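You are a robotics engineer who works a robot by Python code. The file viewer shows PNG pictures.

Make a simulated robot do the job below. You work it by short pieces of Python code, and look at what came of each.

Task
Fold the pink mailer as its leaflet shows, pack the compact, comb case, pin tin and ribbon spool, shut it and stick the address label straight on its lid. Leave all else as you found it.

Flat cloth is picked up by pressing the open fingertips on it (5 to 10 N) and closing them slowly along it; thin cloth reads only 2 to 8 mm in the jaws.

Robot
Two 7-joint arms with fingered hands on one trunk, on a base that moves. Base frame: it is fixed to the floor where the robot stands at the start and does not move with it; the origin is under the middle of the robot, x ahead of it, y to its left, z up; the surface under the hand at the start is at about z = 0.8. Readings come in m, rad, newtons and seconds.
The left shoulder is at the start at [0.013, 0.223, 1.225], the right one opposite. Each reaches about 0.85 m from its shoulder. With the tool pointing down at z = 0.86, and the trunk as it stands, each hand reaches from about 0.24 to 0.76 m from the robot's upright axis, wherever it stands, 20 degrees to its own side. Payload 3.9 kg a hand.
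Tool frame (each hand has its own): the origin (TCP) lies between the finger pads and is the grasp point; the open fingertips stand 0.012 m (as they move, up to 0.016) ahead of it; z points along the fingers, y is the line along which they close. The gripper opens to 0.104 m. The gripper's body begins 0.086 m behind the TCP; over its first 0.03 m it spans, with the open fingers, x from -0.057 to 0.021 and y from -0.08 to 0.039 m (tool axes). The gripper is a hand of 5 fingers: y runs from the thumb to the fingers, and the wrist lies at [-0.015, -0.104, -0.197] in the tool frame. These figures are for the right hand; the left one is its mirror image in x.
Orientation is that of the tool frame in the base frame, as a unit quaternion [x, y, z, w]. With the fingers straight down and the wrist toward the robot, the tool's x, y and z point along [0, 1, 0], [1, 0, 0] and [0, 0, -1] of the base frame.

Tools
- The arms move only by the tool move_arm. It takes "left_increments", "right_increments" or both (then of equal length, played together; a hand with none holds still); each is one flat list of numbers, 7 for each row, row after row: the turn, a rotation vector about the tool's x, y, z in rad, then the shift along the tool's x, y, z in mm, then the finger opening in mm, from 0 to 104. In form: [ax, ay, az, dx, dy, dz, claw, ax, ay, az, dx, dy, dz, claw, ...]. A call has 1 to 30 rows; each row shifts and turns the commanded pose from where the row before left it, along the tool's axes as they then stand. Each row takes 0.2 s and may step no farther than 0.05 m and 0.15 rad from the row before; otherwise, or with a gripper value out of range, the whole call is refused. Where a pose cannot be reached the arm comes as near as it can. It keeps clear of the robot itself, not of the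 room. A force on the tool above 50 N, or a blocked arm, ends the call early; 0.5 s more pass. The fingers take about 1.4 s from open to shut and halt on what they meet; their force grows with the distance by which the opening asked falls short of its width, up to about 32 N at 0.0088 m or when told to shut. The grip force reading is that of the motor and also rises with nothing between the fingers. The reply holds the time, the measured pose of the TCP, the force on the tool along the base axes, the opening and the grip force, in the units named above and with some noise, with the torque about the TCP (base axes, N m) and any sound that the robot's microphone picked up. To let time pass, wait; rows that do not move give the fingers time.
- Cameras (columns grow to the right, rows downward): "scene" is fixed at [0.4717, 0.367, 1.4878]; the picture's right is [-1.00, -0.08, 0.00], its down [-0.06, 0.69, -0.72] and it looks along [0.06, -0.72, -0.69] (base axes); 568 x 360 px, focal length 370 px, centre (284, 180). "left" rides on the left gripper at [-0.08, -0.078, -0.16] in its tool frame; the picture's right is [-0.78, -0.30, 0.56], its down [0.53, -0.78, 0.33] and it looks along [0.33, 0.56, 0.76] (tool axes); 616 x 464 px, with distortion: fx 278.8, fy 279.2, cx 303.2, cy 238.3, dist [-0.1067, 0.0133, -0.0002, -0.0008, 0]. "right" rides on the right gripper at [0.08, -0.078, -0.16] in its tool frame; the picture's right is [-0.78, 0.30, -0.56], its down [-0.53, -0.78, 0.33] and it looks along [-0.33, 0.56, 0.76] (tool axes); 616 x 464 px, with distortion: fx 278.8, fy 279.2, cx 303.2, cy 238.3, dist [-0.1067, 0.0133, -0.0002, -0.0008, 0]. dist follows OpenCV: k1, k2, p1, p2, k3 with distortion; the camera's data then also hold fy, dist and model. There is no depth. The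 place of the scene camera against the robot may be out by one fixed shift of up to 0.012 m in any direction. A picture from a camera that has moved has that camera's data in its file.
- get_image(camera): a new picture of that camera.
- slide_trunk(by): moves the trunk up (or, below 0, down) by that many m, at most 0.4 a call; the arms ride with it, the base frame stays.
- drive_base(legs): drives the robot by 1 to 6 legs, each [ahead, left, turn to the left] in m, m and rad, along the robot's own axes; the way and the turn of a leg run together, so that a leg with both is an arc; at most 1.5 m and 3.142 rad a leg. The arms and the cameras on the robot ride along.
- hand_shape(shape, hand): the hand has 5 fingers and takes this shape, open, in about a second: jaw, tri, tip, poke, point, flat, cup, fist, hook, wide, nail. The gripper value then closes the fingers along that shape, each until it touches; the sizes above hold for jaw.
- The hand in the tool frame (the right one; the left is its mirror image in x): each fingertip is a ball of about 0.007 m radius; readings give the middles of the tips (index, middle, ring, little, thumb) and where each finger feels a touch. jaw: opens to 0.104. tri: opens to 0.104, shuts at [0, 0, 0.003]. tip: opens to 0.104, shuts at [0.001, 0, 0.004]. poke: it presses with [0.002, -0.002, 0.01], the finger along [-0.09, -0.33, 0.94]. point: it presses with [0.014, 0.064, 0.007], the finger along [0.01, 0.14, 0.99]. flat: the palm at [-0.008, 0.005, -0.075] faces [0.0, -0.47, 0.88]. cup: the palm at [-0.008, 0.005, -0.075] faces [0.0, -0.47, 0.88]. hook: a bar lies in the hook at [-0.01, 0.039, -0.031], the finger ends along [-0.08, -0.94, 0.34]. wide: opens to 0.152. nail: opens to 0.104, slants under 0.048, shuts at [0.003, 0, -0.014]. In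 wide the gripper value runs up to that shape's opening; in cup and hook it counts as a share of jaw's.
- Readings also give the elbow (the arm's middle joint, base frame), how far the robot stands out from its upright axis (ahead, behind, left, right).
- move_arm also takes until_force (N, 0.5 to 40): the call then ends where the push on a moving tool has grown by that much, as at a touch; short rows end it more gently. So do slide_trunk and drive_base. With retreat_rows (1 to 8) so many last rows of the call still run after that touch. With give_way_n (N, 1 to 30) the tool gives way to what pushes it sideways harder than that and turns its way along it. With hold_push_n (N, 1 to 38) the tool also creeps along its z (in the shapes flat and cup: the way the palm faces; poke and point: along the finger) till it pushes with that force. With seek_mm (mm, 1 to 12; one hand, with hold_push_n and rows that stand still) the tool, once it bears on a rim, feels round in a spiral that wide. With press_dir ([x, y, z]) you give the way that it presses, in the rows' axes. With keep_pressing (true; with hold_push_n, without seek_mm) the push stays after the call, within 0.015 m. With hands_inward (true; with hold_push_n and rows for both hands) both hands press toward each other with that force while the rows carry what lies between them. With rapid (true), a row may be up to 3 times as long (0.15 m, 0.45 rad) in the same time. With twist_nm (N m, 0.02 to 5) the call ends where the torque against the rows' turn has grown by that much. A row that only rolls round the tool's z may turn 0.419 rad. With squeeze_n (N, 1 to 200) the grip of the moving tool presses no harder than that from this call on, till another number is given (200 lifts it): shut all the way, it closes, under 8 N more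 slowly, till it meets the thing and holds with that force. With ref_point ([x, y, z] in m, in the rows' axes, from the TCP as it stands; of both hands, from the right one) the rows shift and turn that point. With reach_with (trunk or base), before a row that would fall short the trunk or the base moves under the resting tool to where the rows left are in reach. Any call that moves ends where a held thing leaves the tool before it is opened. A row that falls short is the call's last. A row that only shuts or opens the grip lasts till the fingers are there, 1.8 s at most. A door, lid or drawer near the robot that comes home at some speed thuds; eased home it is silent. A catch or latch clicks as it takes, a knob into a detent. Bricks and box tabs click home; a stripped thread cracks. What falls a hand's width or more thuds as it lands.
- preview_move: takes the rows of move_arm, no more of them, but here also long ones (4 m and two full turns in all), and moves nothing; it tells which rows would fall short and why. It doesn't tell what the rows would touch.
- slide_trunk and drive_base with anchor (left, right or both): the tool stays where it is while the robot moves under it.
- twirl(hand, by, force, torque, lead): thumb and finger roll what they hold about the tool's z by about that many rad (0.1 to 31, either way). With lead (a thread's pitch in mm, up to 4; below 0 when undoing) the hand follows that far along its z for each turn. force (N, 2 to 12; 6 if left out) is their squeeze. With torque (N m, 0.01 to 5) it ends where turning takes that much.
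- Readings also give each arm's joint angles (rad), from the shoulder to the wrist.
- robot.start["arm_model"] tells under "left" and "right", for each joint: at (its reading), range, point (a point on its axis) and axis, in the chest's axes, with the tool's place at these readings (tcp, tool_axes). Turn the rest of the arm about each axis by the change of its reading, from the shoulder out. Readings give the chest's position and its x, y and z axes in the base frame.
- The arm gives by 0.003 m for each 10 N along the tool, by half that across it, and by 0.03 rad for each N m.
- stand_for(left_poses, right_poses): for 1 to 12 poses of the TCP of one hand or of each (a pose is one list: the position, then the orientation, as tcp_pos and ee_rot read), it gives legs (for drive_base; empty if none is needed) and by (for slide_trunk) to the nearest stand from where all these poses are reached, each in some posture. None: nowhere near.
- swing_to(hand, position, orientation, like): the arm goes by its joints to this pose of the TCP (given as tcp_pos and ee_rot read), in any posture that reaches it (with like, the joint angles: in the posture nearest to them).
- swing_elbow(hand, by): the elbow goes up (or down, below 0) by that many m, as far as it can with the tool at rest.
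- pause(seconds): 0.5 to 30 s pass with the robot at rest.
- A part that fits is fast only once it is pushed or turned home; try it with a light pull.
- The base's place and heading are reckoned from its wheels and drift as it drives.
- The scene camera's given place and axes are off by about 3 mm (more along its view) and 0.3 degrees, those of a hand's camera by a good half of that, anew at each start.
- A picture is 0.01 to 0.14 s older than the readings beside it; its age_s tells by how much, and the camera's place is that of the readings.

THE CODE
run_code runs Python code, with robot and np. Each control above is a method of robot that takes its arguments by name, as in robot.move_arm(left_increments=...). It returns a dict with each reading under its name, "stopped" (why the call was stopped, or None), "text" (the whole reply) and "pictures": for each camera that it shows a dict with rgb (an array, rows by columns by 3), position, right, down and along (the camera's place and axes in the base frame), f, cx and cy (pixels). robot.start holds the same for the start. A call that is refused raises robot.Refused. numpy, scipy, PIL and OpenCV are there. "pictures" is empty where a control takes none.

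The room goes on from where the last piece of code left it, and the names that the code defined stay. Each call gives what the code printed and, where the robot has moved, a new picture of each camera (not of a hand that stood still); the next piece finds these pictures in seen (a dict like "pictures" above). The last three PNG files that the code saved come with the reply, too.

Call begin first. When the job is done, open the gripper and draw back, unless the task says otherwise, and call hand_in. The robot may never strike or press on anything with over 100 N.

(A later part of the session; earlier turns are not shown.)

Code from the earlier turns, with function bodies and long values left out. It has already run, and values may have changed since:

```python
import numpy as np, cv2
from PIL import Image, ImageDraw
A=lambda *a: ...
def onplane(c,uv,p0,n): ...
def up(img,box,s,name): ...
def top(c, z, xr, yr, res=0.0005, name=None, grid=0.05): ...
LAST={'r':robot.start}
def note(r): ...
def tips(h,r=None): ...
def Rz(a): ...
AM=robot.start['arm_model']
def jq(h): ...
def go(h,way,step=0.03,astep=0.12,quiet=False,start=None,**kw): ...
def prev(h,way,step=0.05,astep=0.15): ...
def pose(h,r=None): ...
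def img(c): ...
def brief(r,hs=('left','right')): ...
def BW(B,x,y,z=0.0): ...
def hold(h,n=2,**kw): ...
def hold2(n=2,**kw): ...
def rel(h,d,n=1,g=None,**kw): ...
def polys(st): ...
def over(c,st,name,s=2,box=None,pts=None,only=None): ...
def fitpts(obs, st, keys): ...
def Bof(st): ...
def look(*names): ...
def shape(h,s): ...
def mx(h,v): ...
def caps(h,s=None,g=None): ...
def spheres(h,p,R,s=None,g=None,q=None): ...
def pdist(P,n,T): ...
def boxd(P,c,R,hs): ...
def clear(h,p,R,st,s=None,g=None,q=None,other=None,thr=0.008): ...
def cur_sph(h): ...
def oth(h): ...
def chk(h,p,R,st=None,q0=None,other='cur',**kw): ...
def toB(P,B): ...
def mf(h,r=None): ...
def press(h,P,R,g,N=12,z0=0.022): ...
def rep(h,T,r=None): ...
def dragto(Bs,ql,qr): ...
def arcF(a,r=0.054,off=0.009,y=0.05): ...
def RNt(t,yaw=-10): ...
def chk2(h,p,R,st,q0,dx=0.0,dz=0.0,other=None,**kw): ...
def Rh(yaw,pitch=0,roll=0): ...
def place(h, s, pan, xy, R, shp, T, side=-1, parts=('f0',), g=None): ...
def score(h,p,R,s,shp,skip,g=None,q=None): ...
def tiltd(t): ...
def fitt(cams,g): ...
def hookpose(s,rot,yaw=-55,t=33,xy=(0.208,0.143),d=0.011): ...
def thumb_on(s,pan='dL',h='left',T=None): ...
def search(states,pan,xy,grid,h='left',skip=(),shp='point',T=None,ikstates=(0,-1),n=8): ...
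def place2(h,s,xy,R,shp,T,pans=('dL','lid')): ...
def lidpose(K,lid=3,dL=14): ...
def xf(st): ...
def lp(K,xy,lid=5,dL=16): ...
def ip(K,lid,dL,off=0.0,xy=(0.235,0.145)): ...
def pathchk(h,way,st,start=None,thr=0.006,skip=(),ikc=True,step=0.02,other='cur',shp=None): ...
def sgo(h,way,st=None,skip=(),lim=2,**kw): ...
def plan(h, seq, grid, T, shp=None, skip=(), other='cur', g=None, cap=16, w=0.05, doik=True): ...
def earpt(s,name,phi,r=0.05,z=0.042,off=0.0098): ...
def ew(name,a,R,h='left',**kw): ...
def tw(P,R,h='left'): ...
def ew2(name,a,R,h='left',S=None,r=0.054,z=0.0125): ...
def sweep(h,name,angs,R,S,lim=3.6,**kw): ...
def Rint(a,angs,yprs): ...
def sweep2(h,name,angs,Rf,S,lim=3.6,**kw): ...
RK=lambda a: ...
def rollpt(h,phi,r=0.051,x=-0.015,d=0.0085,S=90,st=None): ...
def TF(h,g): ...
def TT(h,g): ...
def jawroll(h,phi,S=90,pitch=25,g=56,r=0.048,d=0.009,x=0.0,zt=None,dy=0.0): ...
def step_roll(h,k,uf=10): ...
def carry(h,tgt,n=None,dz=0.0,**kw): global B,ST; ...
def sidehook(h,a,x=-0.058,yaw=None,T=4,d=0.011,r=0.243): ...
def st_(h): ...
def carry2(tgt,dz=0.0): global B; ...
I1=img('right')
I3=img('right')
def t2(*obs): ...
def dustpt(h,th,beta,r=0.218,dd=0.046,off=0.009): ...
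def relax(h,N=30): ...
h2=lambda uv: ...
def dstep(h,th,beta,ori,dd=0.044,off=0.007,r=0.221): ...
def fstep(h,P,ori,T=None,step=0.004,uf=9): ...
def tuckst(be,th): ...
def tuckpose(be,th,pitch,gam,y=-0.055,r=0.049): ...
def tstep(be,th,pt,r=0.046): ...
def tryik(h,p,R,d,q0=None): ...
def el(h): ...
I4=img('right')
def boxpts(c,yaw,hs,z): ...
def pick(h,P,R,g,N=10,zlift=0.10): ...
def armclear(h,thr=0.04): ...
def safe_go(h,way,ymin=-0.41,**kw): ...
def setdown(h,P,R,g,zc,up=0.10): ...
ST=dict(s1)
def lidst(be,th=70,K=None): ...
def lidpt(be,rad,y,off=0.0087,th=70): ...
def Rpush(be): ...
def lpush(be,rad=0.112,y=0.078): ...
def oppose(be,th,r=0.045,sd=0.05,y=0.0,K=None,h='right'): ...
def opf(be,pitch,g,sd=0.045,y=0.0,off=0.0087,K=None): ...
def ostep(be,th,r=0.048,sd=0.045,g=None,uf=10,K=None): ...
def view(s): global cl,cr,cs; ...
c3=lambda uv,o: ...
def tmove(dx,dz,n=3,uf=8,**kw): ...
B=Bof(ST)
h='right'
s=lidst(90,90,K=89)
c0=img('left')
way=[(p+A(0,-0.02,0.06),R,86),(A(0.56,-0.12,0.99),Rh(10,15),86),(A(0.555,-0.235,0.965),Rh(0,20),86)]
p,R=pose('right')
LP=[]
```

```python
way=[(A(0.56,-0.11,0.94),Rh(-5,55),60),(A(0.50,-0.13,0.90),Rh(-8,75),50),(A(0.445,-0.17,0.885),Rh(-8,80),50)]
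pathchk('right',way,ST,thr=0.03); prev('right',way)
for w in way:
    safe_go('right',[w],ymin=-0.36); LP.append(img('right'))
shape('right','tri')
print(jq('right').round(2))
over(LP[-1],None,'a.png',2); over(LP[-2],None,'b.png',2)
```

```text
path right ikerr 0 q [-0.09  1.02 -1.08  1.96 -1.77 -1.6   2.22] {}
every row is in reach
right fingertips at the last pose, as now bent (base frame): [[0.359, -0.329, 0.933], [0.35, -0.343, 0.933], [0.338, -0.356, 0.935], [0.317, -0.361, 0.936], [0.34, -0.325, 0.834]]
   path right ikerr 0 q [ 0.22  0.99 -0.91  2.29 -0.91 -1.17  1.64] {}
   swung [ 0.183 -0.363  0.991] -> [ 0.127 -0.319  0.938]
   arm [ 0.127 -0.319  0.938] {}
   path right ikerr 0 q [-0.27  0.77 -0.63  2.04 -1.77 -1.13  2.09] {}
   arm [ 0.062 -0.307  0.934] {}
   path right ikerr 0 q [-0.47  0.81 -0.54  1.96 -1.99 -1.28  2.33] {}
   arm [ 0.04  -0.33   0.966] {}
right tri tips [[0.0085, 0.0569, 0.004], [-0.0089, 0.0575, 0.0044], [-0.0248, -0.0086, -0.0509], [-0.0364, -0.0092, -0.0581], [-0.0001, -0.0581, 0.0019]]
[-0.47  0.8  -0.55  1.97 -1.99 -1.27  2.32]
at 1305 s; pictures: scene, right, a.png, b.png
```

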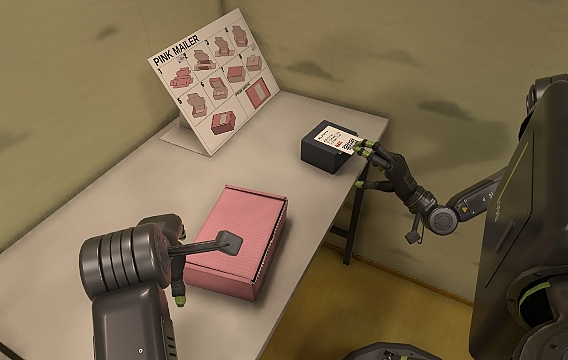

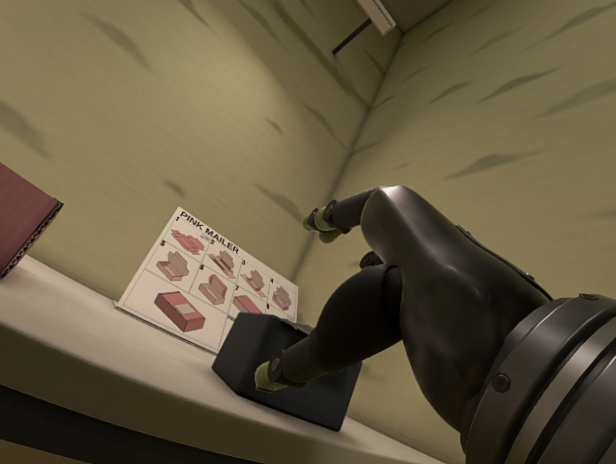

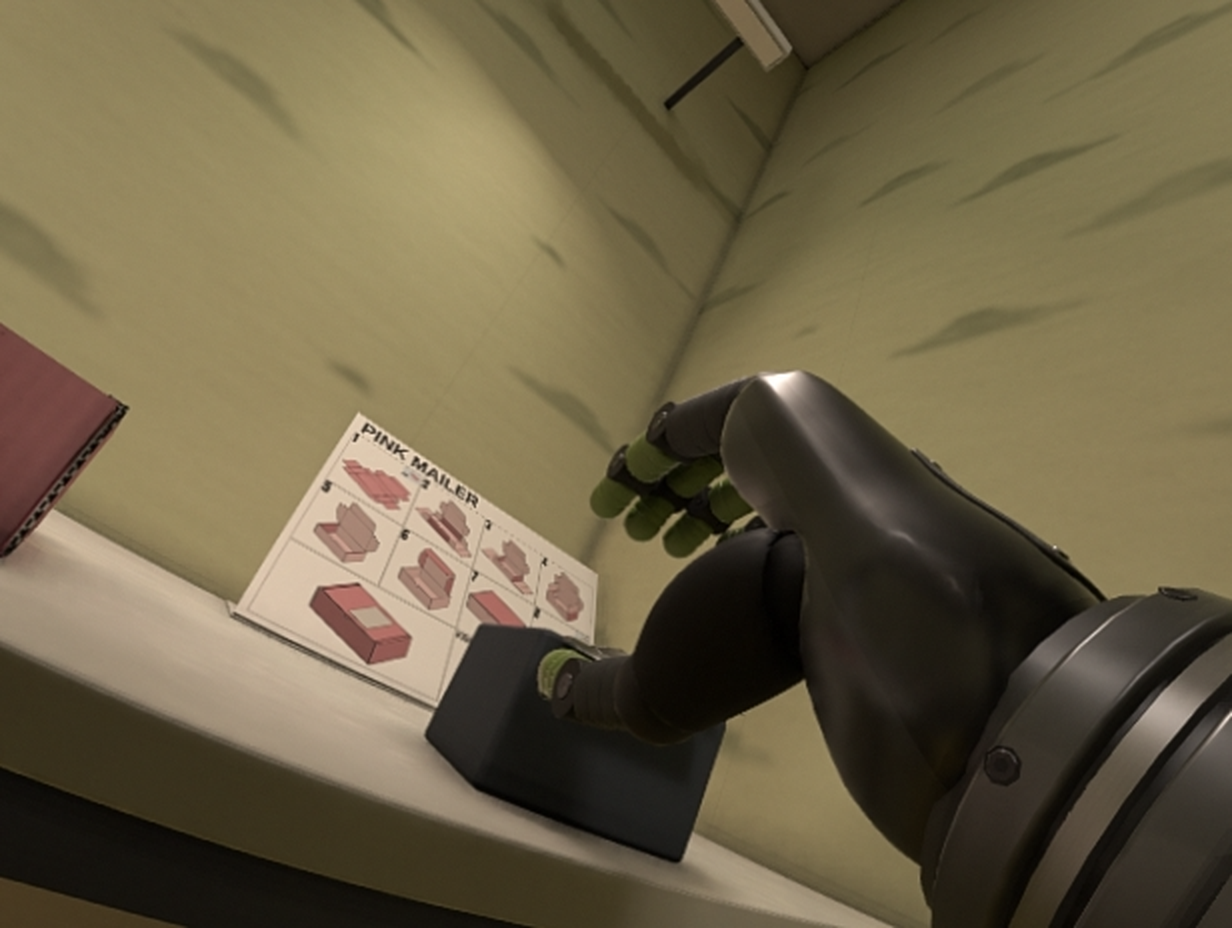

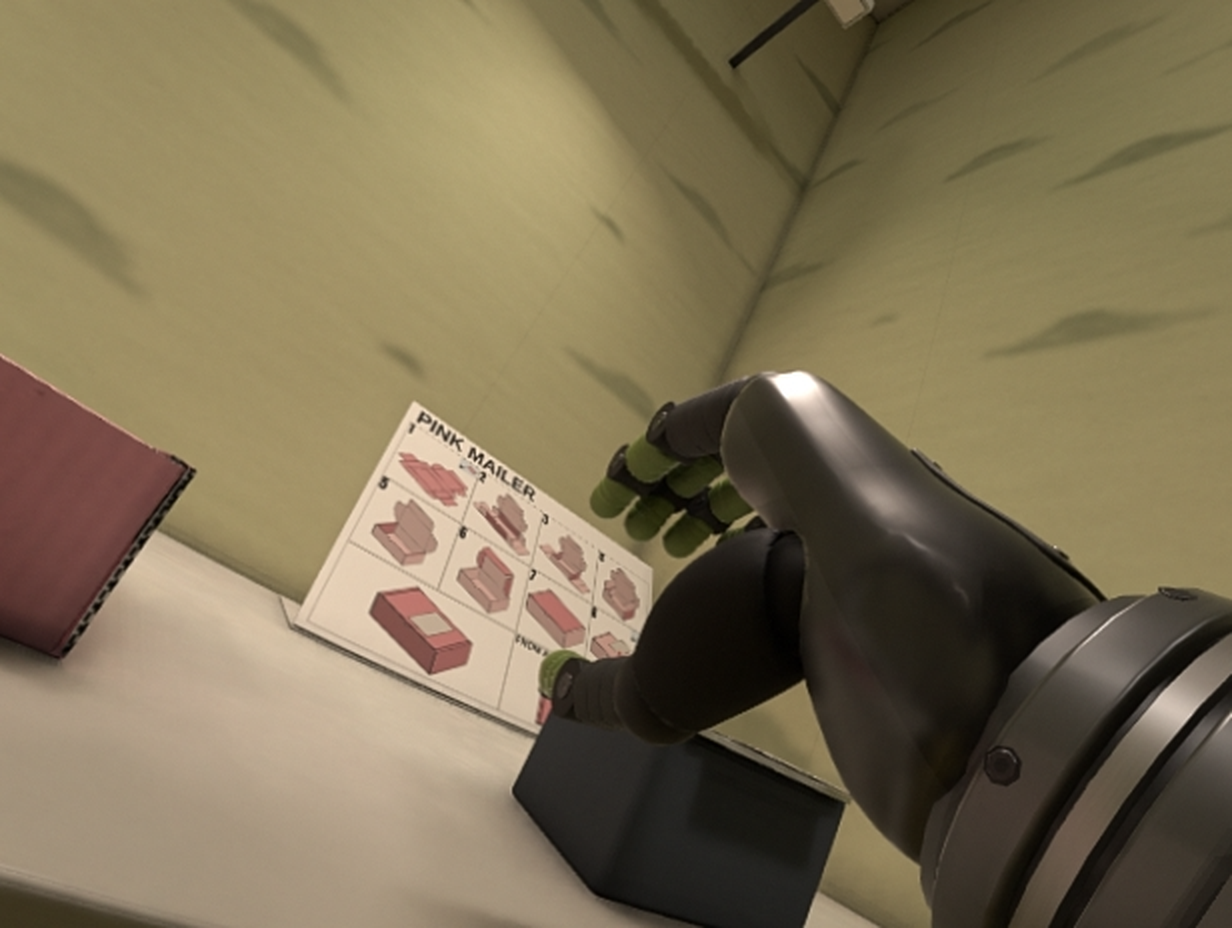

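```python
print(A(AM['right']['range']).round(2).tolist())
cs=img('scene'); cr=img('right')
ims=[top(c,0.881,(0.44,0.63),(-0.34,-0.20),0.0004,None,0.02) for c in (I1,I3,I4,LP[2],cs)]
W_=sum(i.size[0] for i in ims[:3]); M=Image.new('RGB',(W_,ims[0].size[1]*2)); 
for k,i in enumerate(ims): M.paste(i,((k%3)*ims[0].size[0],(k//3)*ims[0].size[1]))
M.save('a.png')
up(cr,(230,280,400,400),6,'b.png'); up(LP[-2],(300,330,450,430),7,'c.png')
```

```text
[[-1.15, 2.97], [-0.4, 2.57], [-2.57, 2.57], [0.03, 2.51], [-2.86, 2.86], [-2.01, 2.01], [-3.0, 3.0]]
at 1307 s; pictures: a.png, b.png, c.png
```

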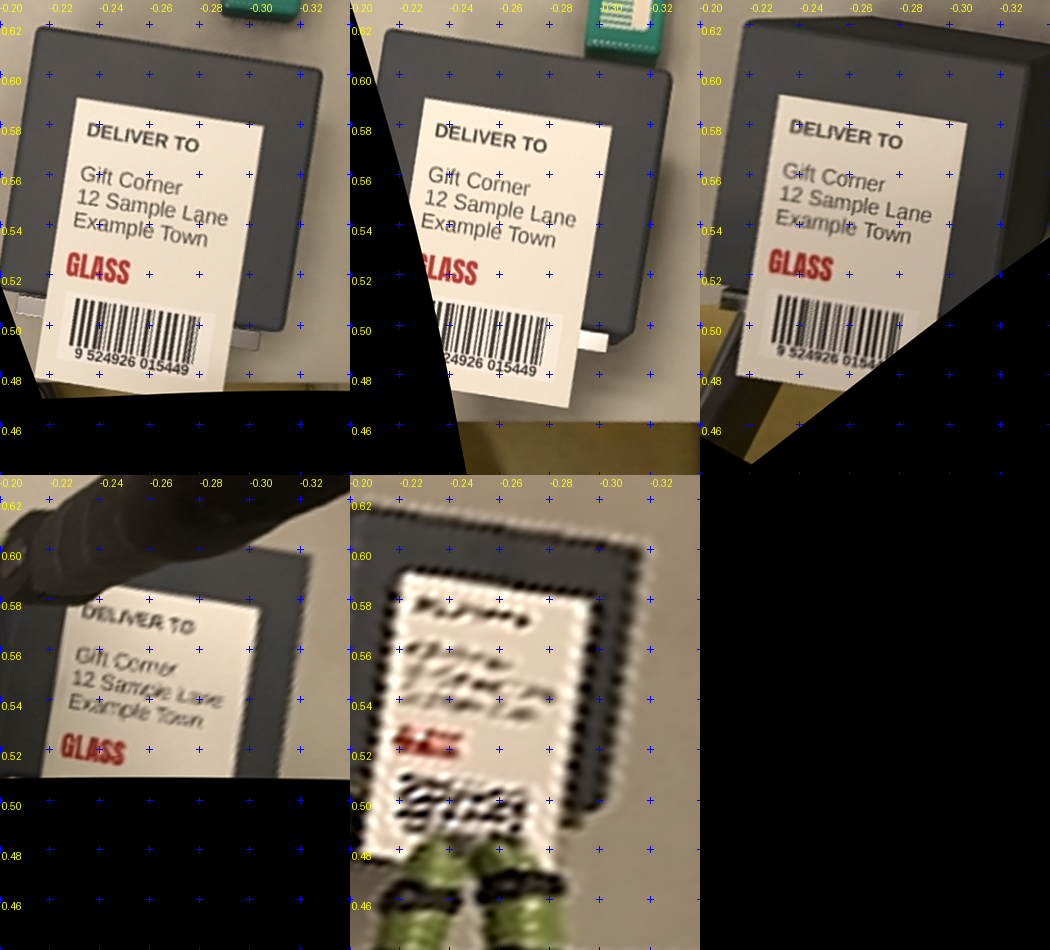

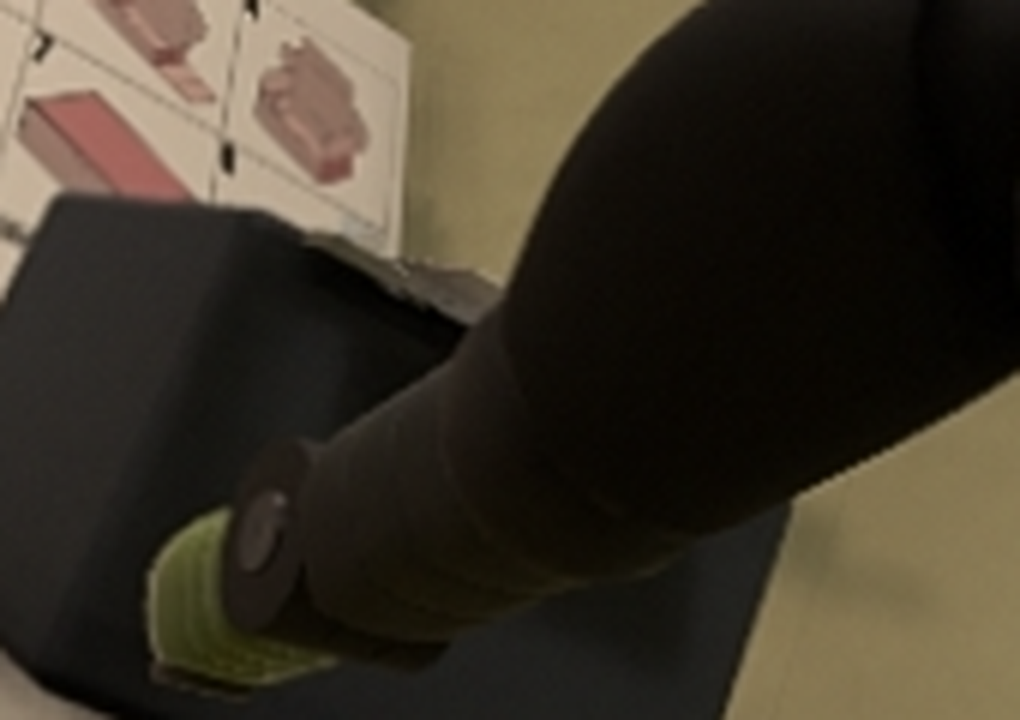

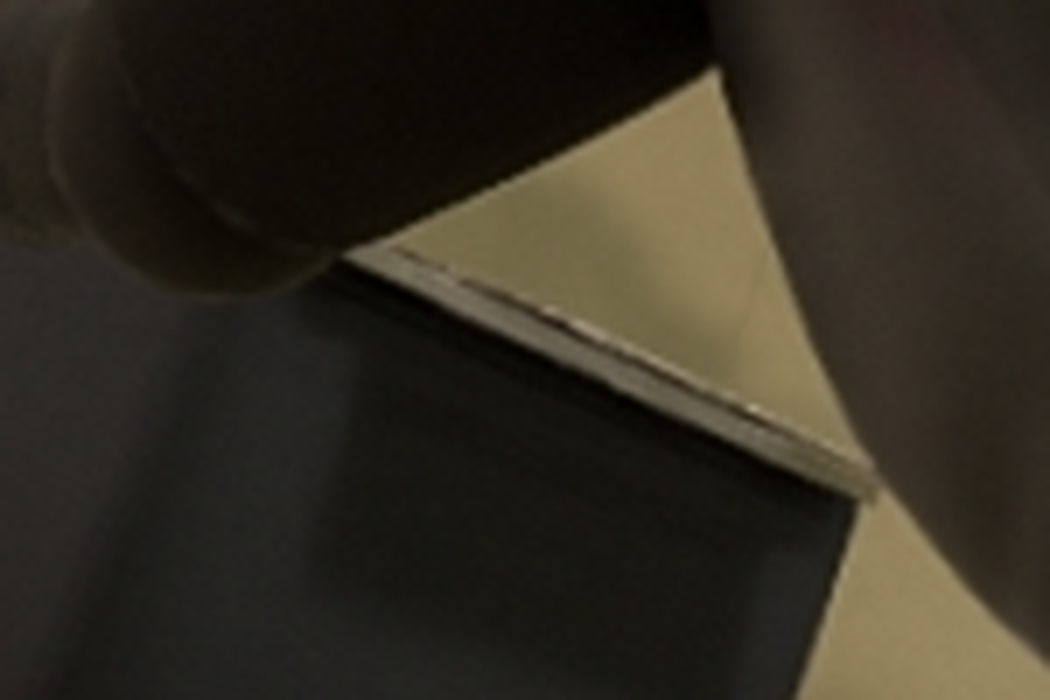

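```python
c=LP[-2]; print(c['position'])
LY=-8.5; U=Rz(LY)@A(1,0,0); V=Rz(LY)@A(0,1,0); NE=A(0.4705,-0.2492,0.881)
for uv in ((470,280),(600,338),(740,404)):
    P=onplane(c,(A(uv)+0.5)/7-0.5+A(300,330),NE,U); print(P,(P-NE)@V)
print(cr['position'],onplane(cr,(A(470,272)+0.5)/6-0.5+A(230,280),NE,U))
Rg=Rh(LY,89); pg=NE+U*0.011-Rg@A(0,0,0.003)
way=[(pg-U*0.04+A(0,0.03,0),Rg,30),(pg-U*0.035,Rg,30),(pg,Rg,24)]
pathchk('right',way,ST,thr=0.02)
Rp=Rh(B[2],72); pp=BW(B,-0.046,-0.019,0.10)
way2=[(pg+A(-0.01,0,0.05),Rg,0),(A(0.52,-0.08,0.95),Rh(0,82),0),(pp+A(0,0,0.04),Rp,0),(pp,Rp,0)]
pathchk('right',way+way2,ST,thr=0.02); prev('right',way+way2)
```

```text
[ 0.3394 -0.0274  0.8698]
[ 0.4782 -0.1975  0.8762] 0.05231422366743725
[ 0.4753 -0.217   0.8768] 0.032509124227581704
[ 0.4718 -0.2405  0.877 ] 0.008826950639349636
[ 0.287  -0.0657  0.8384] [ 0.4759 -0.213   0.8763]
   path right ikerr 0 q [-0.35  0.86 -0.49  1.68 -2.03 -1.4   2.62] {'f0-label': (8, 2), 'thumb-label': (7, 2), 'f1-label': (8, 2), 'thumb-disp': (15, 2)}
   path right ikerr 0 q [ 0.06  0.31 -0.81  1.84 -1.79 -0.73  1.88] {'f0-label': (8, 2), 'thumb-label': (-7, 3), 'f1-label': (8, 2), 'thumb-disp': (15, 2), 'thenar-F': (18, 6), 'thumb-F': (8, 6), 'thumb-lid': (10, 6), 'thumb-tuck': (10, 6)}
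every row is in reach
right fingertips at the last pose, as now bent (base frame): [[0.584, -0.13, 0.954], [0.581, -0.148, 0.956], [0.503, -0.146, 0.911], [0.493, -0.156, 0.912], [0.545, -0.13, 0.845]]
at 1309 s; pictures: scene
```

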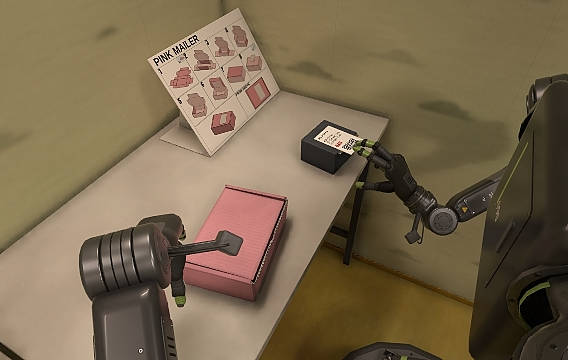

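```python
h='right'; NE[2]=0.879
pg=NE+U*0.011-Rg@A(0,0,0.003)
p,R=pose(h)
go(h,[(p,R,30,3)],quiet=True)
safe_go(h,[(pg-U*0.045+A(0,0.03,0),Rg,30),(pg-U*0.035,Rg,30)],ymin=-0.40)
c1=img('right')
go(h,[(pg,Rg,30)],step=0.005,quiet=True,until_force=1.5); hold(h,2); brief(LAST['r'],(h,)); print(pose(h)[0]-pg, tips(h)[[0,1,4]])
cl,cr,cs=look('l','r','s')
LC=A([NE+V*0.0375,NE-V*0.0375,NE+V*0.0375+U*0.023,NE+V*0.0375+U*0.114,NE])
over(cr,None,'a.png',5,box=(200,200,400,380),pts=np.vstack([LC,tips(h)[[0,1,4]]])); over(c1,None,'b.png',5,box=(200,200,400,380),pts=LC); over(cs,None,'c.png',9,box=(290,105,400,195),pts=np.vstack([LC,tips(h)[[0,1,4]]]))
```

```text
path right ikerr 0 q [-0.45  0.83 -0.52  1.77 -2.09 -1.46  2.52] {}
   arm [ 0.045 -0.337  0.974] {}
   path right ikerr 0 q [-0.44  0.87 -0.49  1.72 -2.05 -1.47  2.6 ] {}
   arm [ 0.052 -0.348  0.979] {}
t=1319.1 stop=None
  r p=[ 0.4771 -0.2502  0.8783] F=[-0.3 -0.6 -0.4] T=[-0.09 -0.05  0.  ] gap=29.5 gf=0.0 el=[ 0.07 -0.34  0.97]
[-0.0013  0.0002 -0.0008] [[ 0.4829 -0.2427  0.8994]
 [ 0.4799 -0.2602  0.9   ]
 [ 0.4795 -0.2506  0.8558]]
at 1319 s; pictures: scene, right, a.png, b.png, c.png
```

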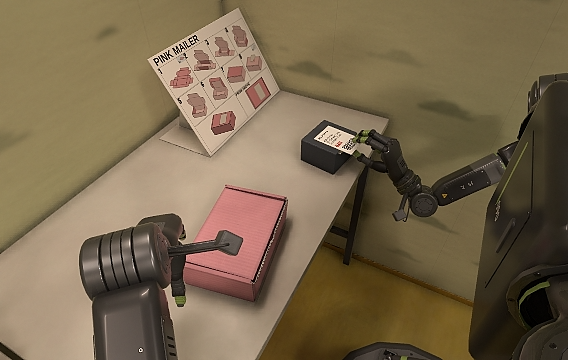

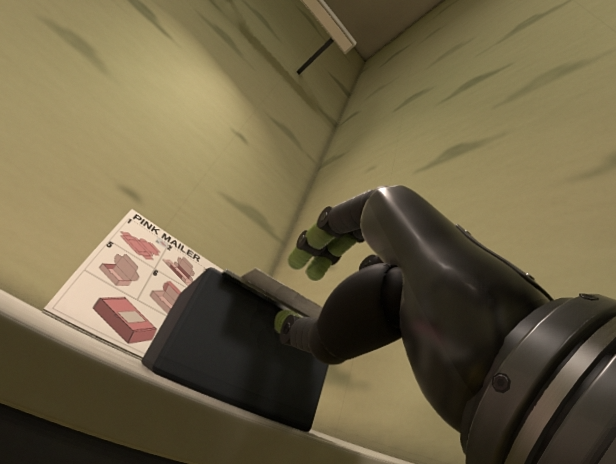

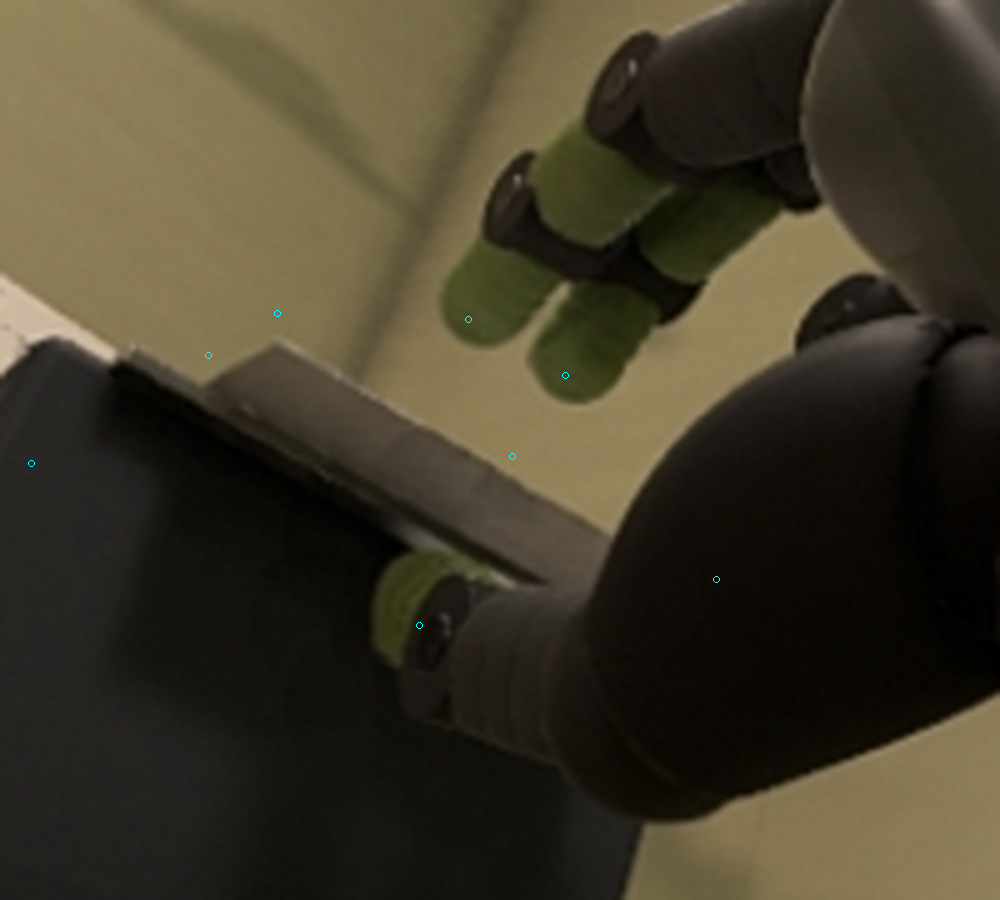

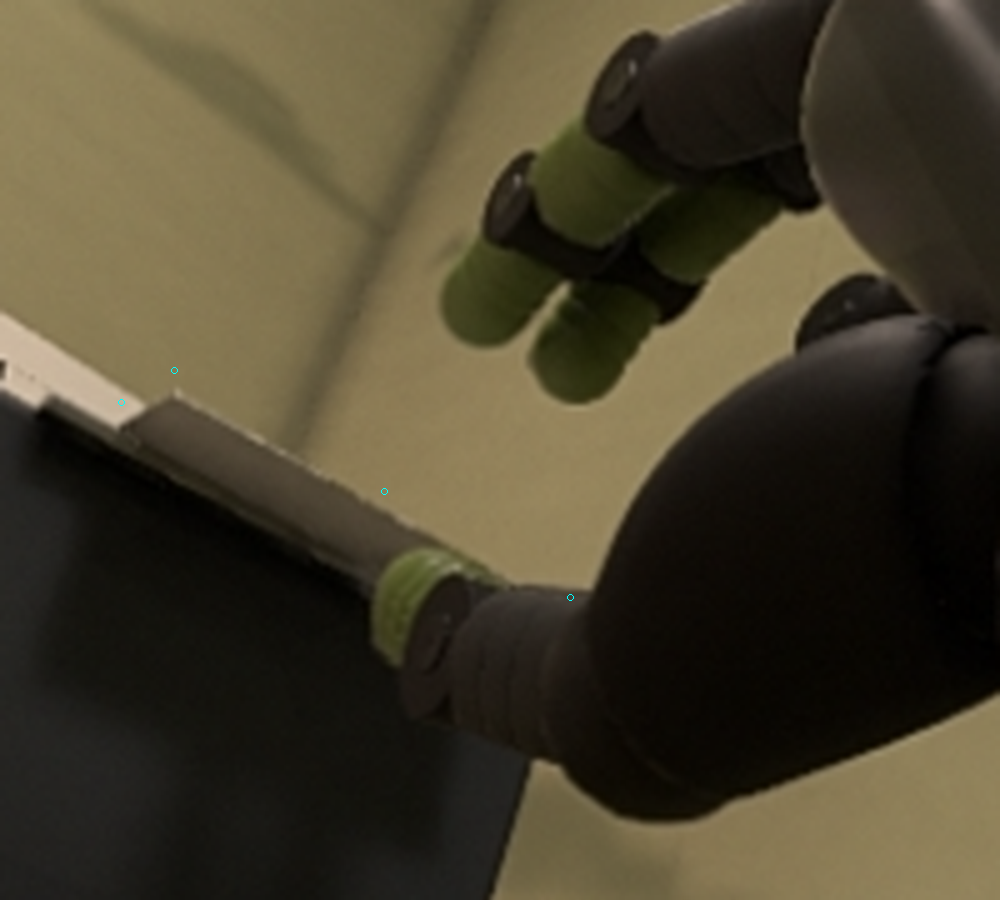

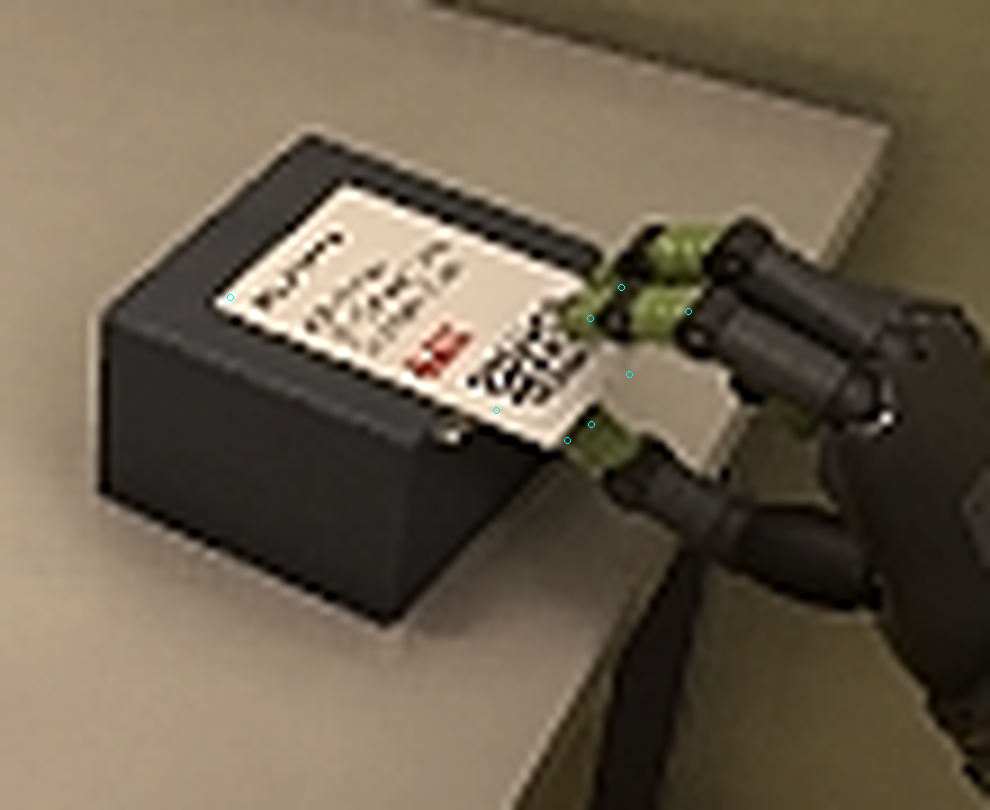

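```python
NE[2]=0.8765; pg=NE+U*0.0125-Rg@A(0,0,0.003)
go(h,[(pg,Rg,12,3)],quiet=True); hold(h,3); brief(LAST['r'],(h,)); print(pose(h)[0]-pg, tips(h)[[0,1,4]],LAST['r'].get('right_touch'))
cl,cr,cs=look('l','r','s')
LC=A([NE+V*0.0375,NE-V*0.0375,NE+V*0.0375+U*0.023,NE+V*0.0375+U*0.114,NE])
over(cr,None,'a.png',7,box=(220,220,370,350),pts=np.vstack([LC,tips(h)[[0,1,4]]])); over(cs,None,'c.png',9,box=(290,105,400,195),pts=np.vstack([LC,tips(h)[[0,1,4]]]))
```

```text
t=1323.2 stop=None
  r p=[ 0.4802 -0.2491  0.8795] F=[1.  0.7 0.7] T=[ 0.01 -0.01  0.02] gap=11.6 gf=0.1 el=[ 0.08 -0.35  0.97]
[0.0003 0.0015 0.0029] [[ 0.4851 -0.2403  0.8925]
 [ 0.4826 -0.259   0.892 ]
 [ 0.4822 -0.2487  0.8657]] None
at 1323 s; pictures: scene, right, a.png, c.png
```

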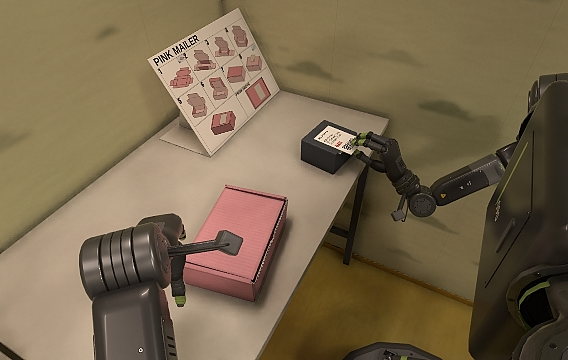

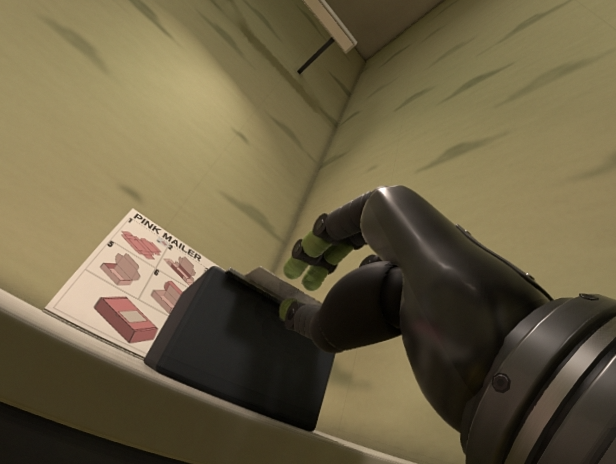

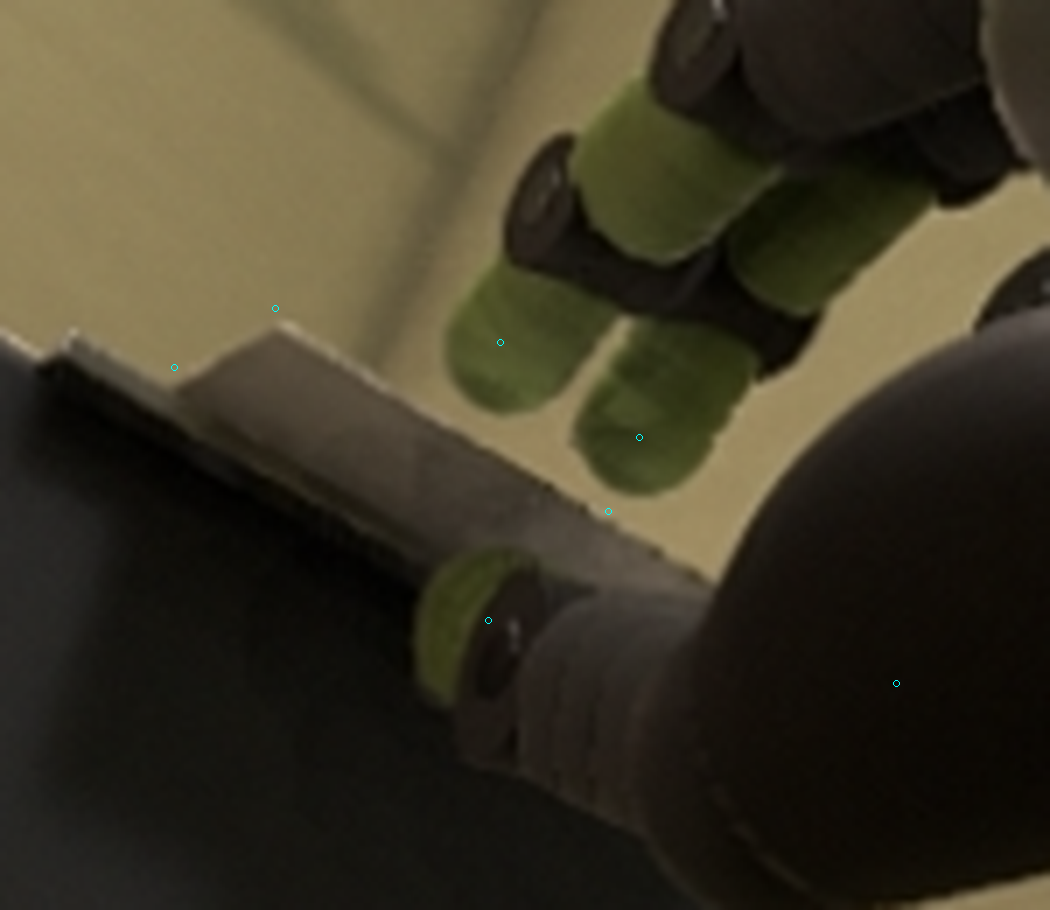

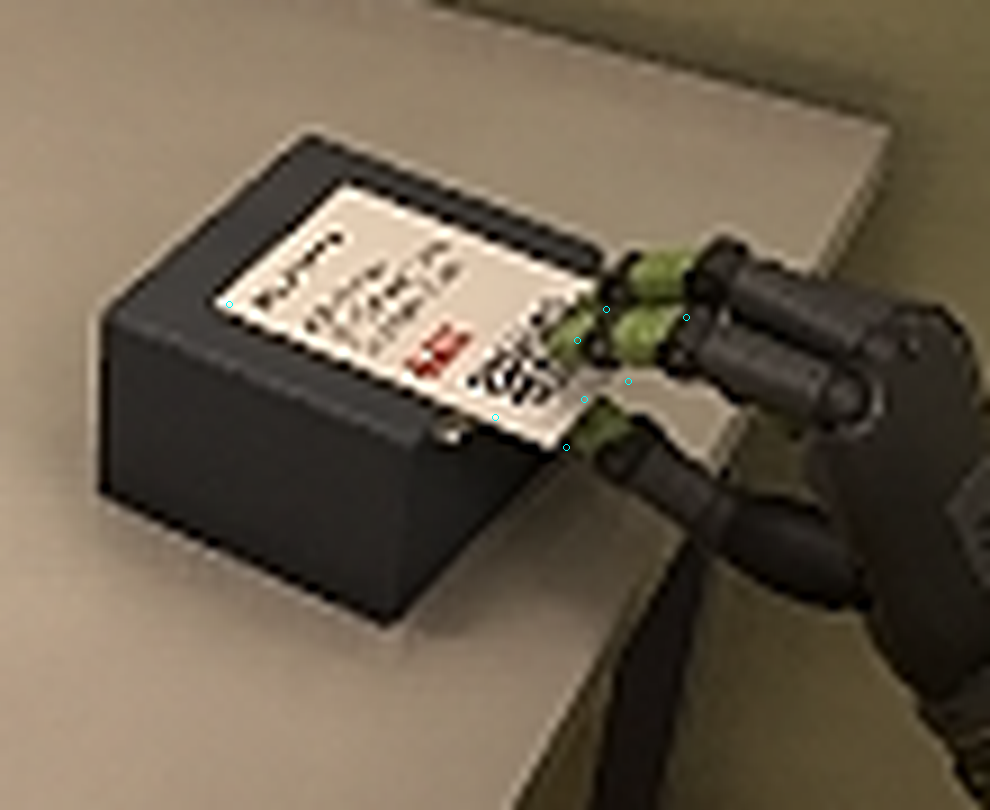

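```python
rel(h,A(0,-0.001,-0.0025)+U*0.0007,2); hold(h,3); print(pose(h)[0]-pg); hold(h,1); print(pose(h)[0]-pg)
rel(h,(0,0,0),3,g=0,squeeze_n=14); hold(h,3); r=LAST['r']; brief(r,(h,)); print(mf(h).round(1),pose(h)[0]-pg,r.get('right_touch'),A(r['right_fingertips'])[[0,1,4]])
cl,cr,cs=look('l','r','s')
over(cr,None,'a.png',7,box=(220,220,370,350),pts=np.vstack([LC,tips(h)[[0,1,4]]])); over(cs,None,'c.png',9,box=(290,105,400,195))
```

```text
[ 0.0007 -0.0009 -0.0018]
[ 0.0006 -0.0008 -0.0019]
t=1329.6 stop=None
  r p=[ 0.4805 -0.2515  0.8748] F=[0.1 0.2 0.7] T=[ 0.04 -0.02  0.02] gap=0.0 gf=14.1 el=[ 0.07 -0.34  0.97]
[-0.2 -0.4  0.1] [ 0.0006 -0.0008 -0.0018] [[0.0085, 0.001, 0.0033], [-0.0085, 0.0007, 0.0035], None, None, [0.0004, 0.0015, 0.0034]] [[ 0.0089  0.0057  0.0034]
 [-0.0087  0.0059  0.0045]
 [ 0.0001 -0.0036  0.0028]]
at 1330 s; pictures: scene, right, a.png, c.png
```

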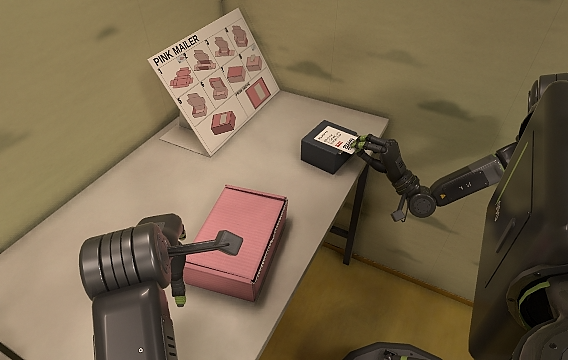

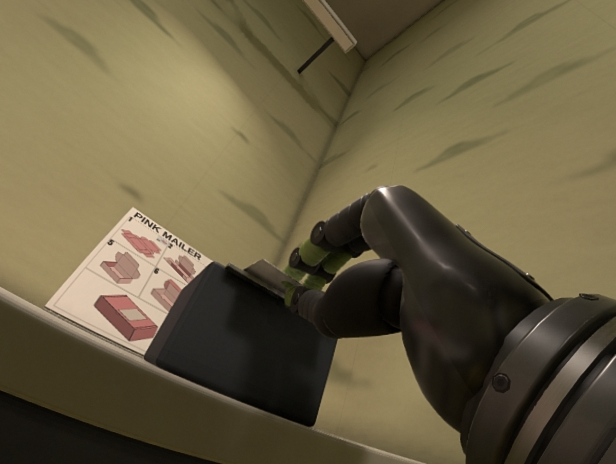

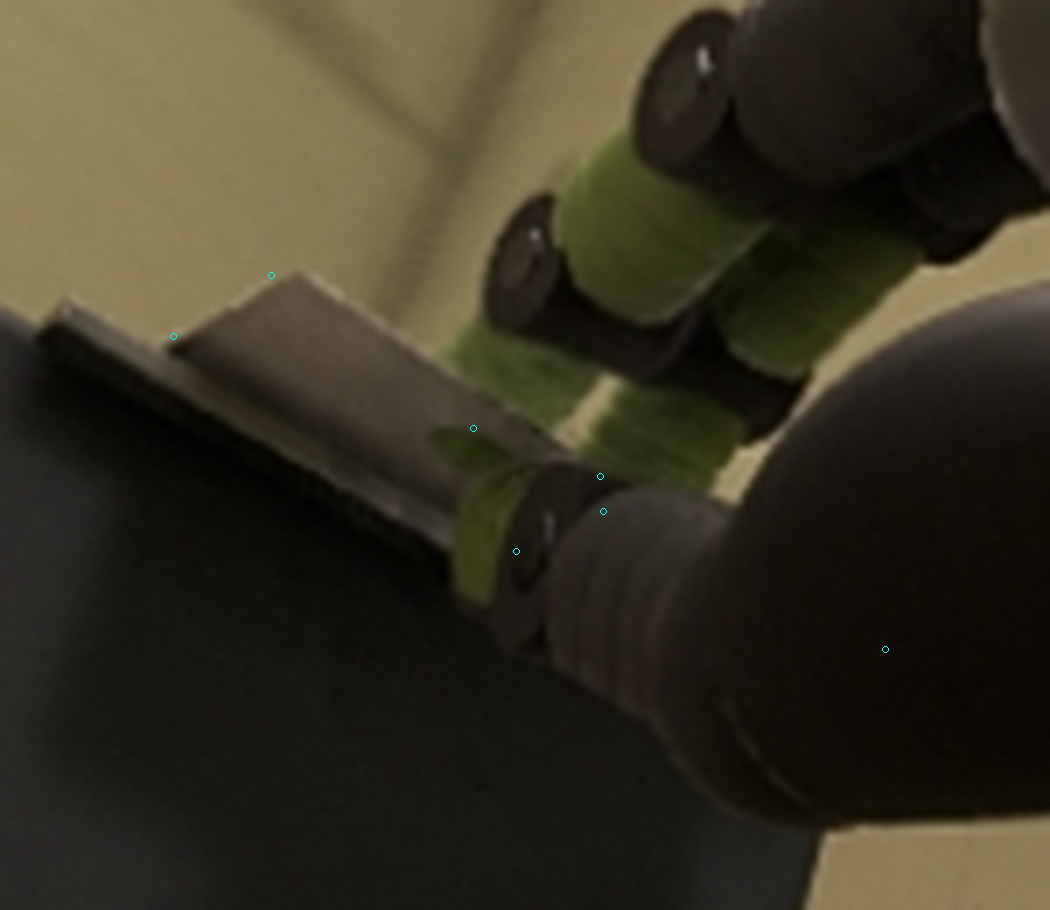

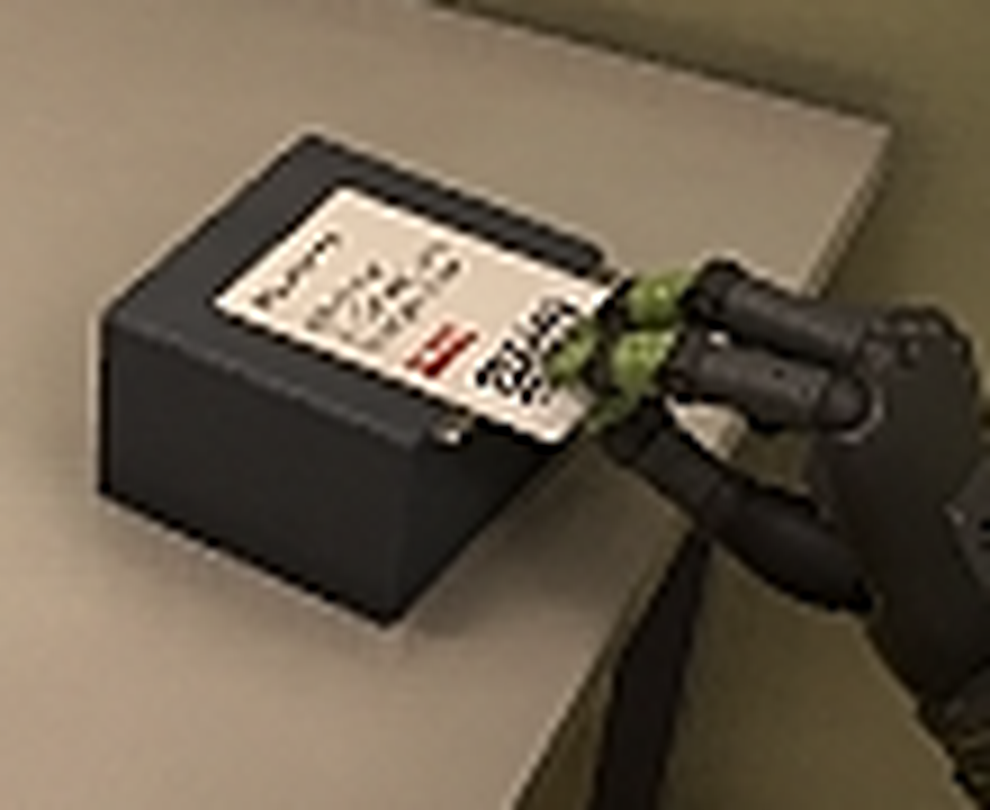

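```python
for d in (A(0,0,0.006)-U*0.001,A(0,0,0.010)-U*0.002):
    rel(h,d,4,until_force=5); stp=LAST['r']['stopped']; hold(h,3); r=LAST['r']; print(stp,pose(h)[0],mf(h).round(1),r.get('right_touch'),r.get('heard'))
cl,cr,cs=look('l','r','s')
over(cr,None,'a.png',5,box=(170,200,380,370)); over(cs,None,'c.png',9,box=(290,100,400,190))
```

```text
None [ 0.4815 -0.2508  0.8825] [ 0.3 -0.1 -0. ] [[0.0096, 0.0004, 0.0036], [-0.0056, 0.0008, 0.0031], None, None, [-0.0006, -0.0001, 0.0028]] None
None [ 0.4796 -0.2511  0.8905] [-0.   0.1 -0. ] [[0.0088, 0.0022, 0.0032], [-0.0087, -0.0001, 0.0028], None, None, [0.0003, -0.0003, 0.0034]] None
at 1336 s; pictures: scene, right, a.png, c.png
```

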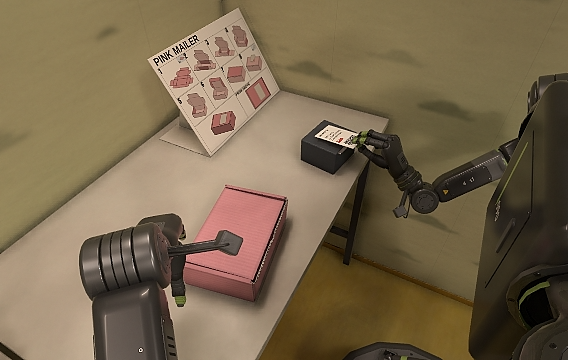

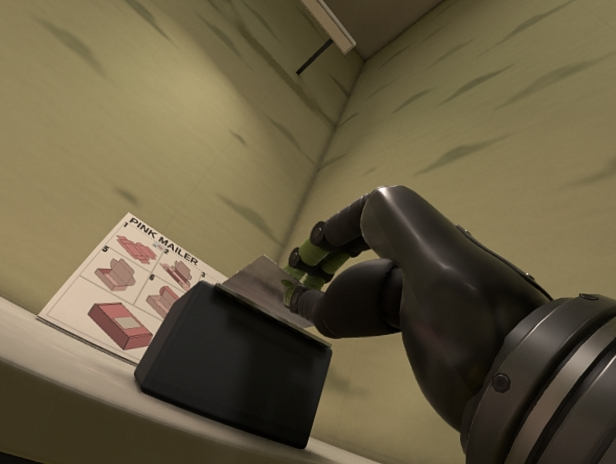

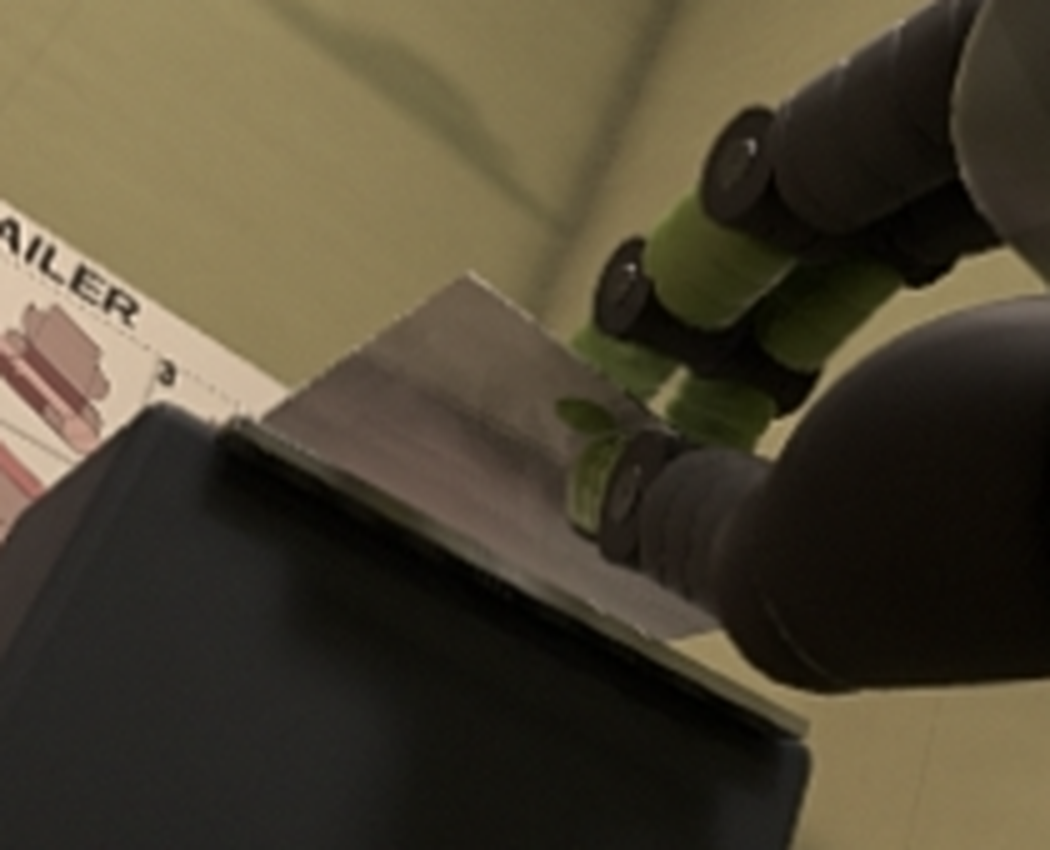

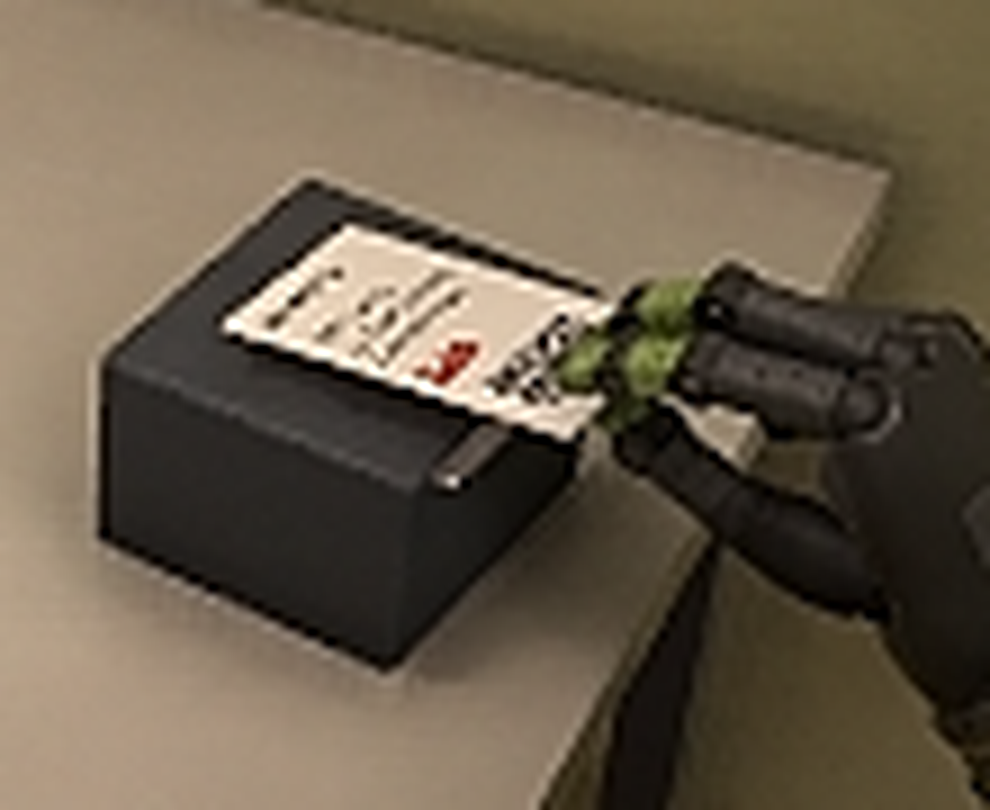

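```python
rel(h,A(0,0,0.04),8); hold(h,3); r=LAST['r']; print(r['stopped'],pose(h)[0],el(h),r.get('right_touch'))
cl,cr,cs=look('l','r','s')
over(cr,None,'a.png',5,box=(170,220,380,400)); over(cs,None,'c.png',9,box=(295,90,405,180))
```

```text
None [ 0.4783 -0.2499  0.9318] [ 0.064 -0.365  1.   ] [[0.0096, 0.0017, 0.0029], [-0.0078, 0.0005, 0.0032], None, None, [0.0006, 0.0, 0.003]]
at 1341 s; pictures: scene, right, a.png, c.png
```

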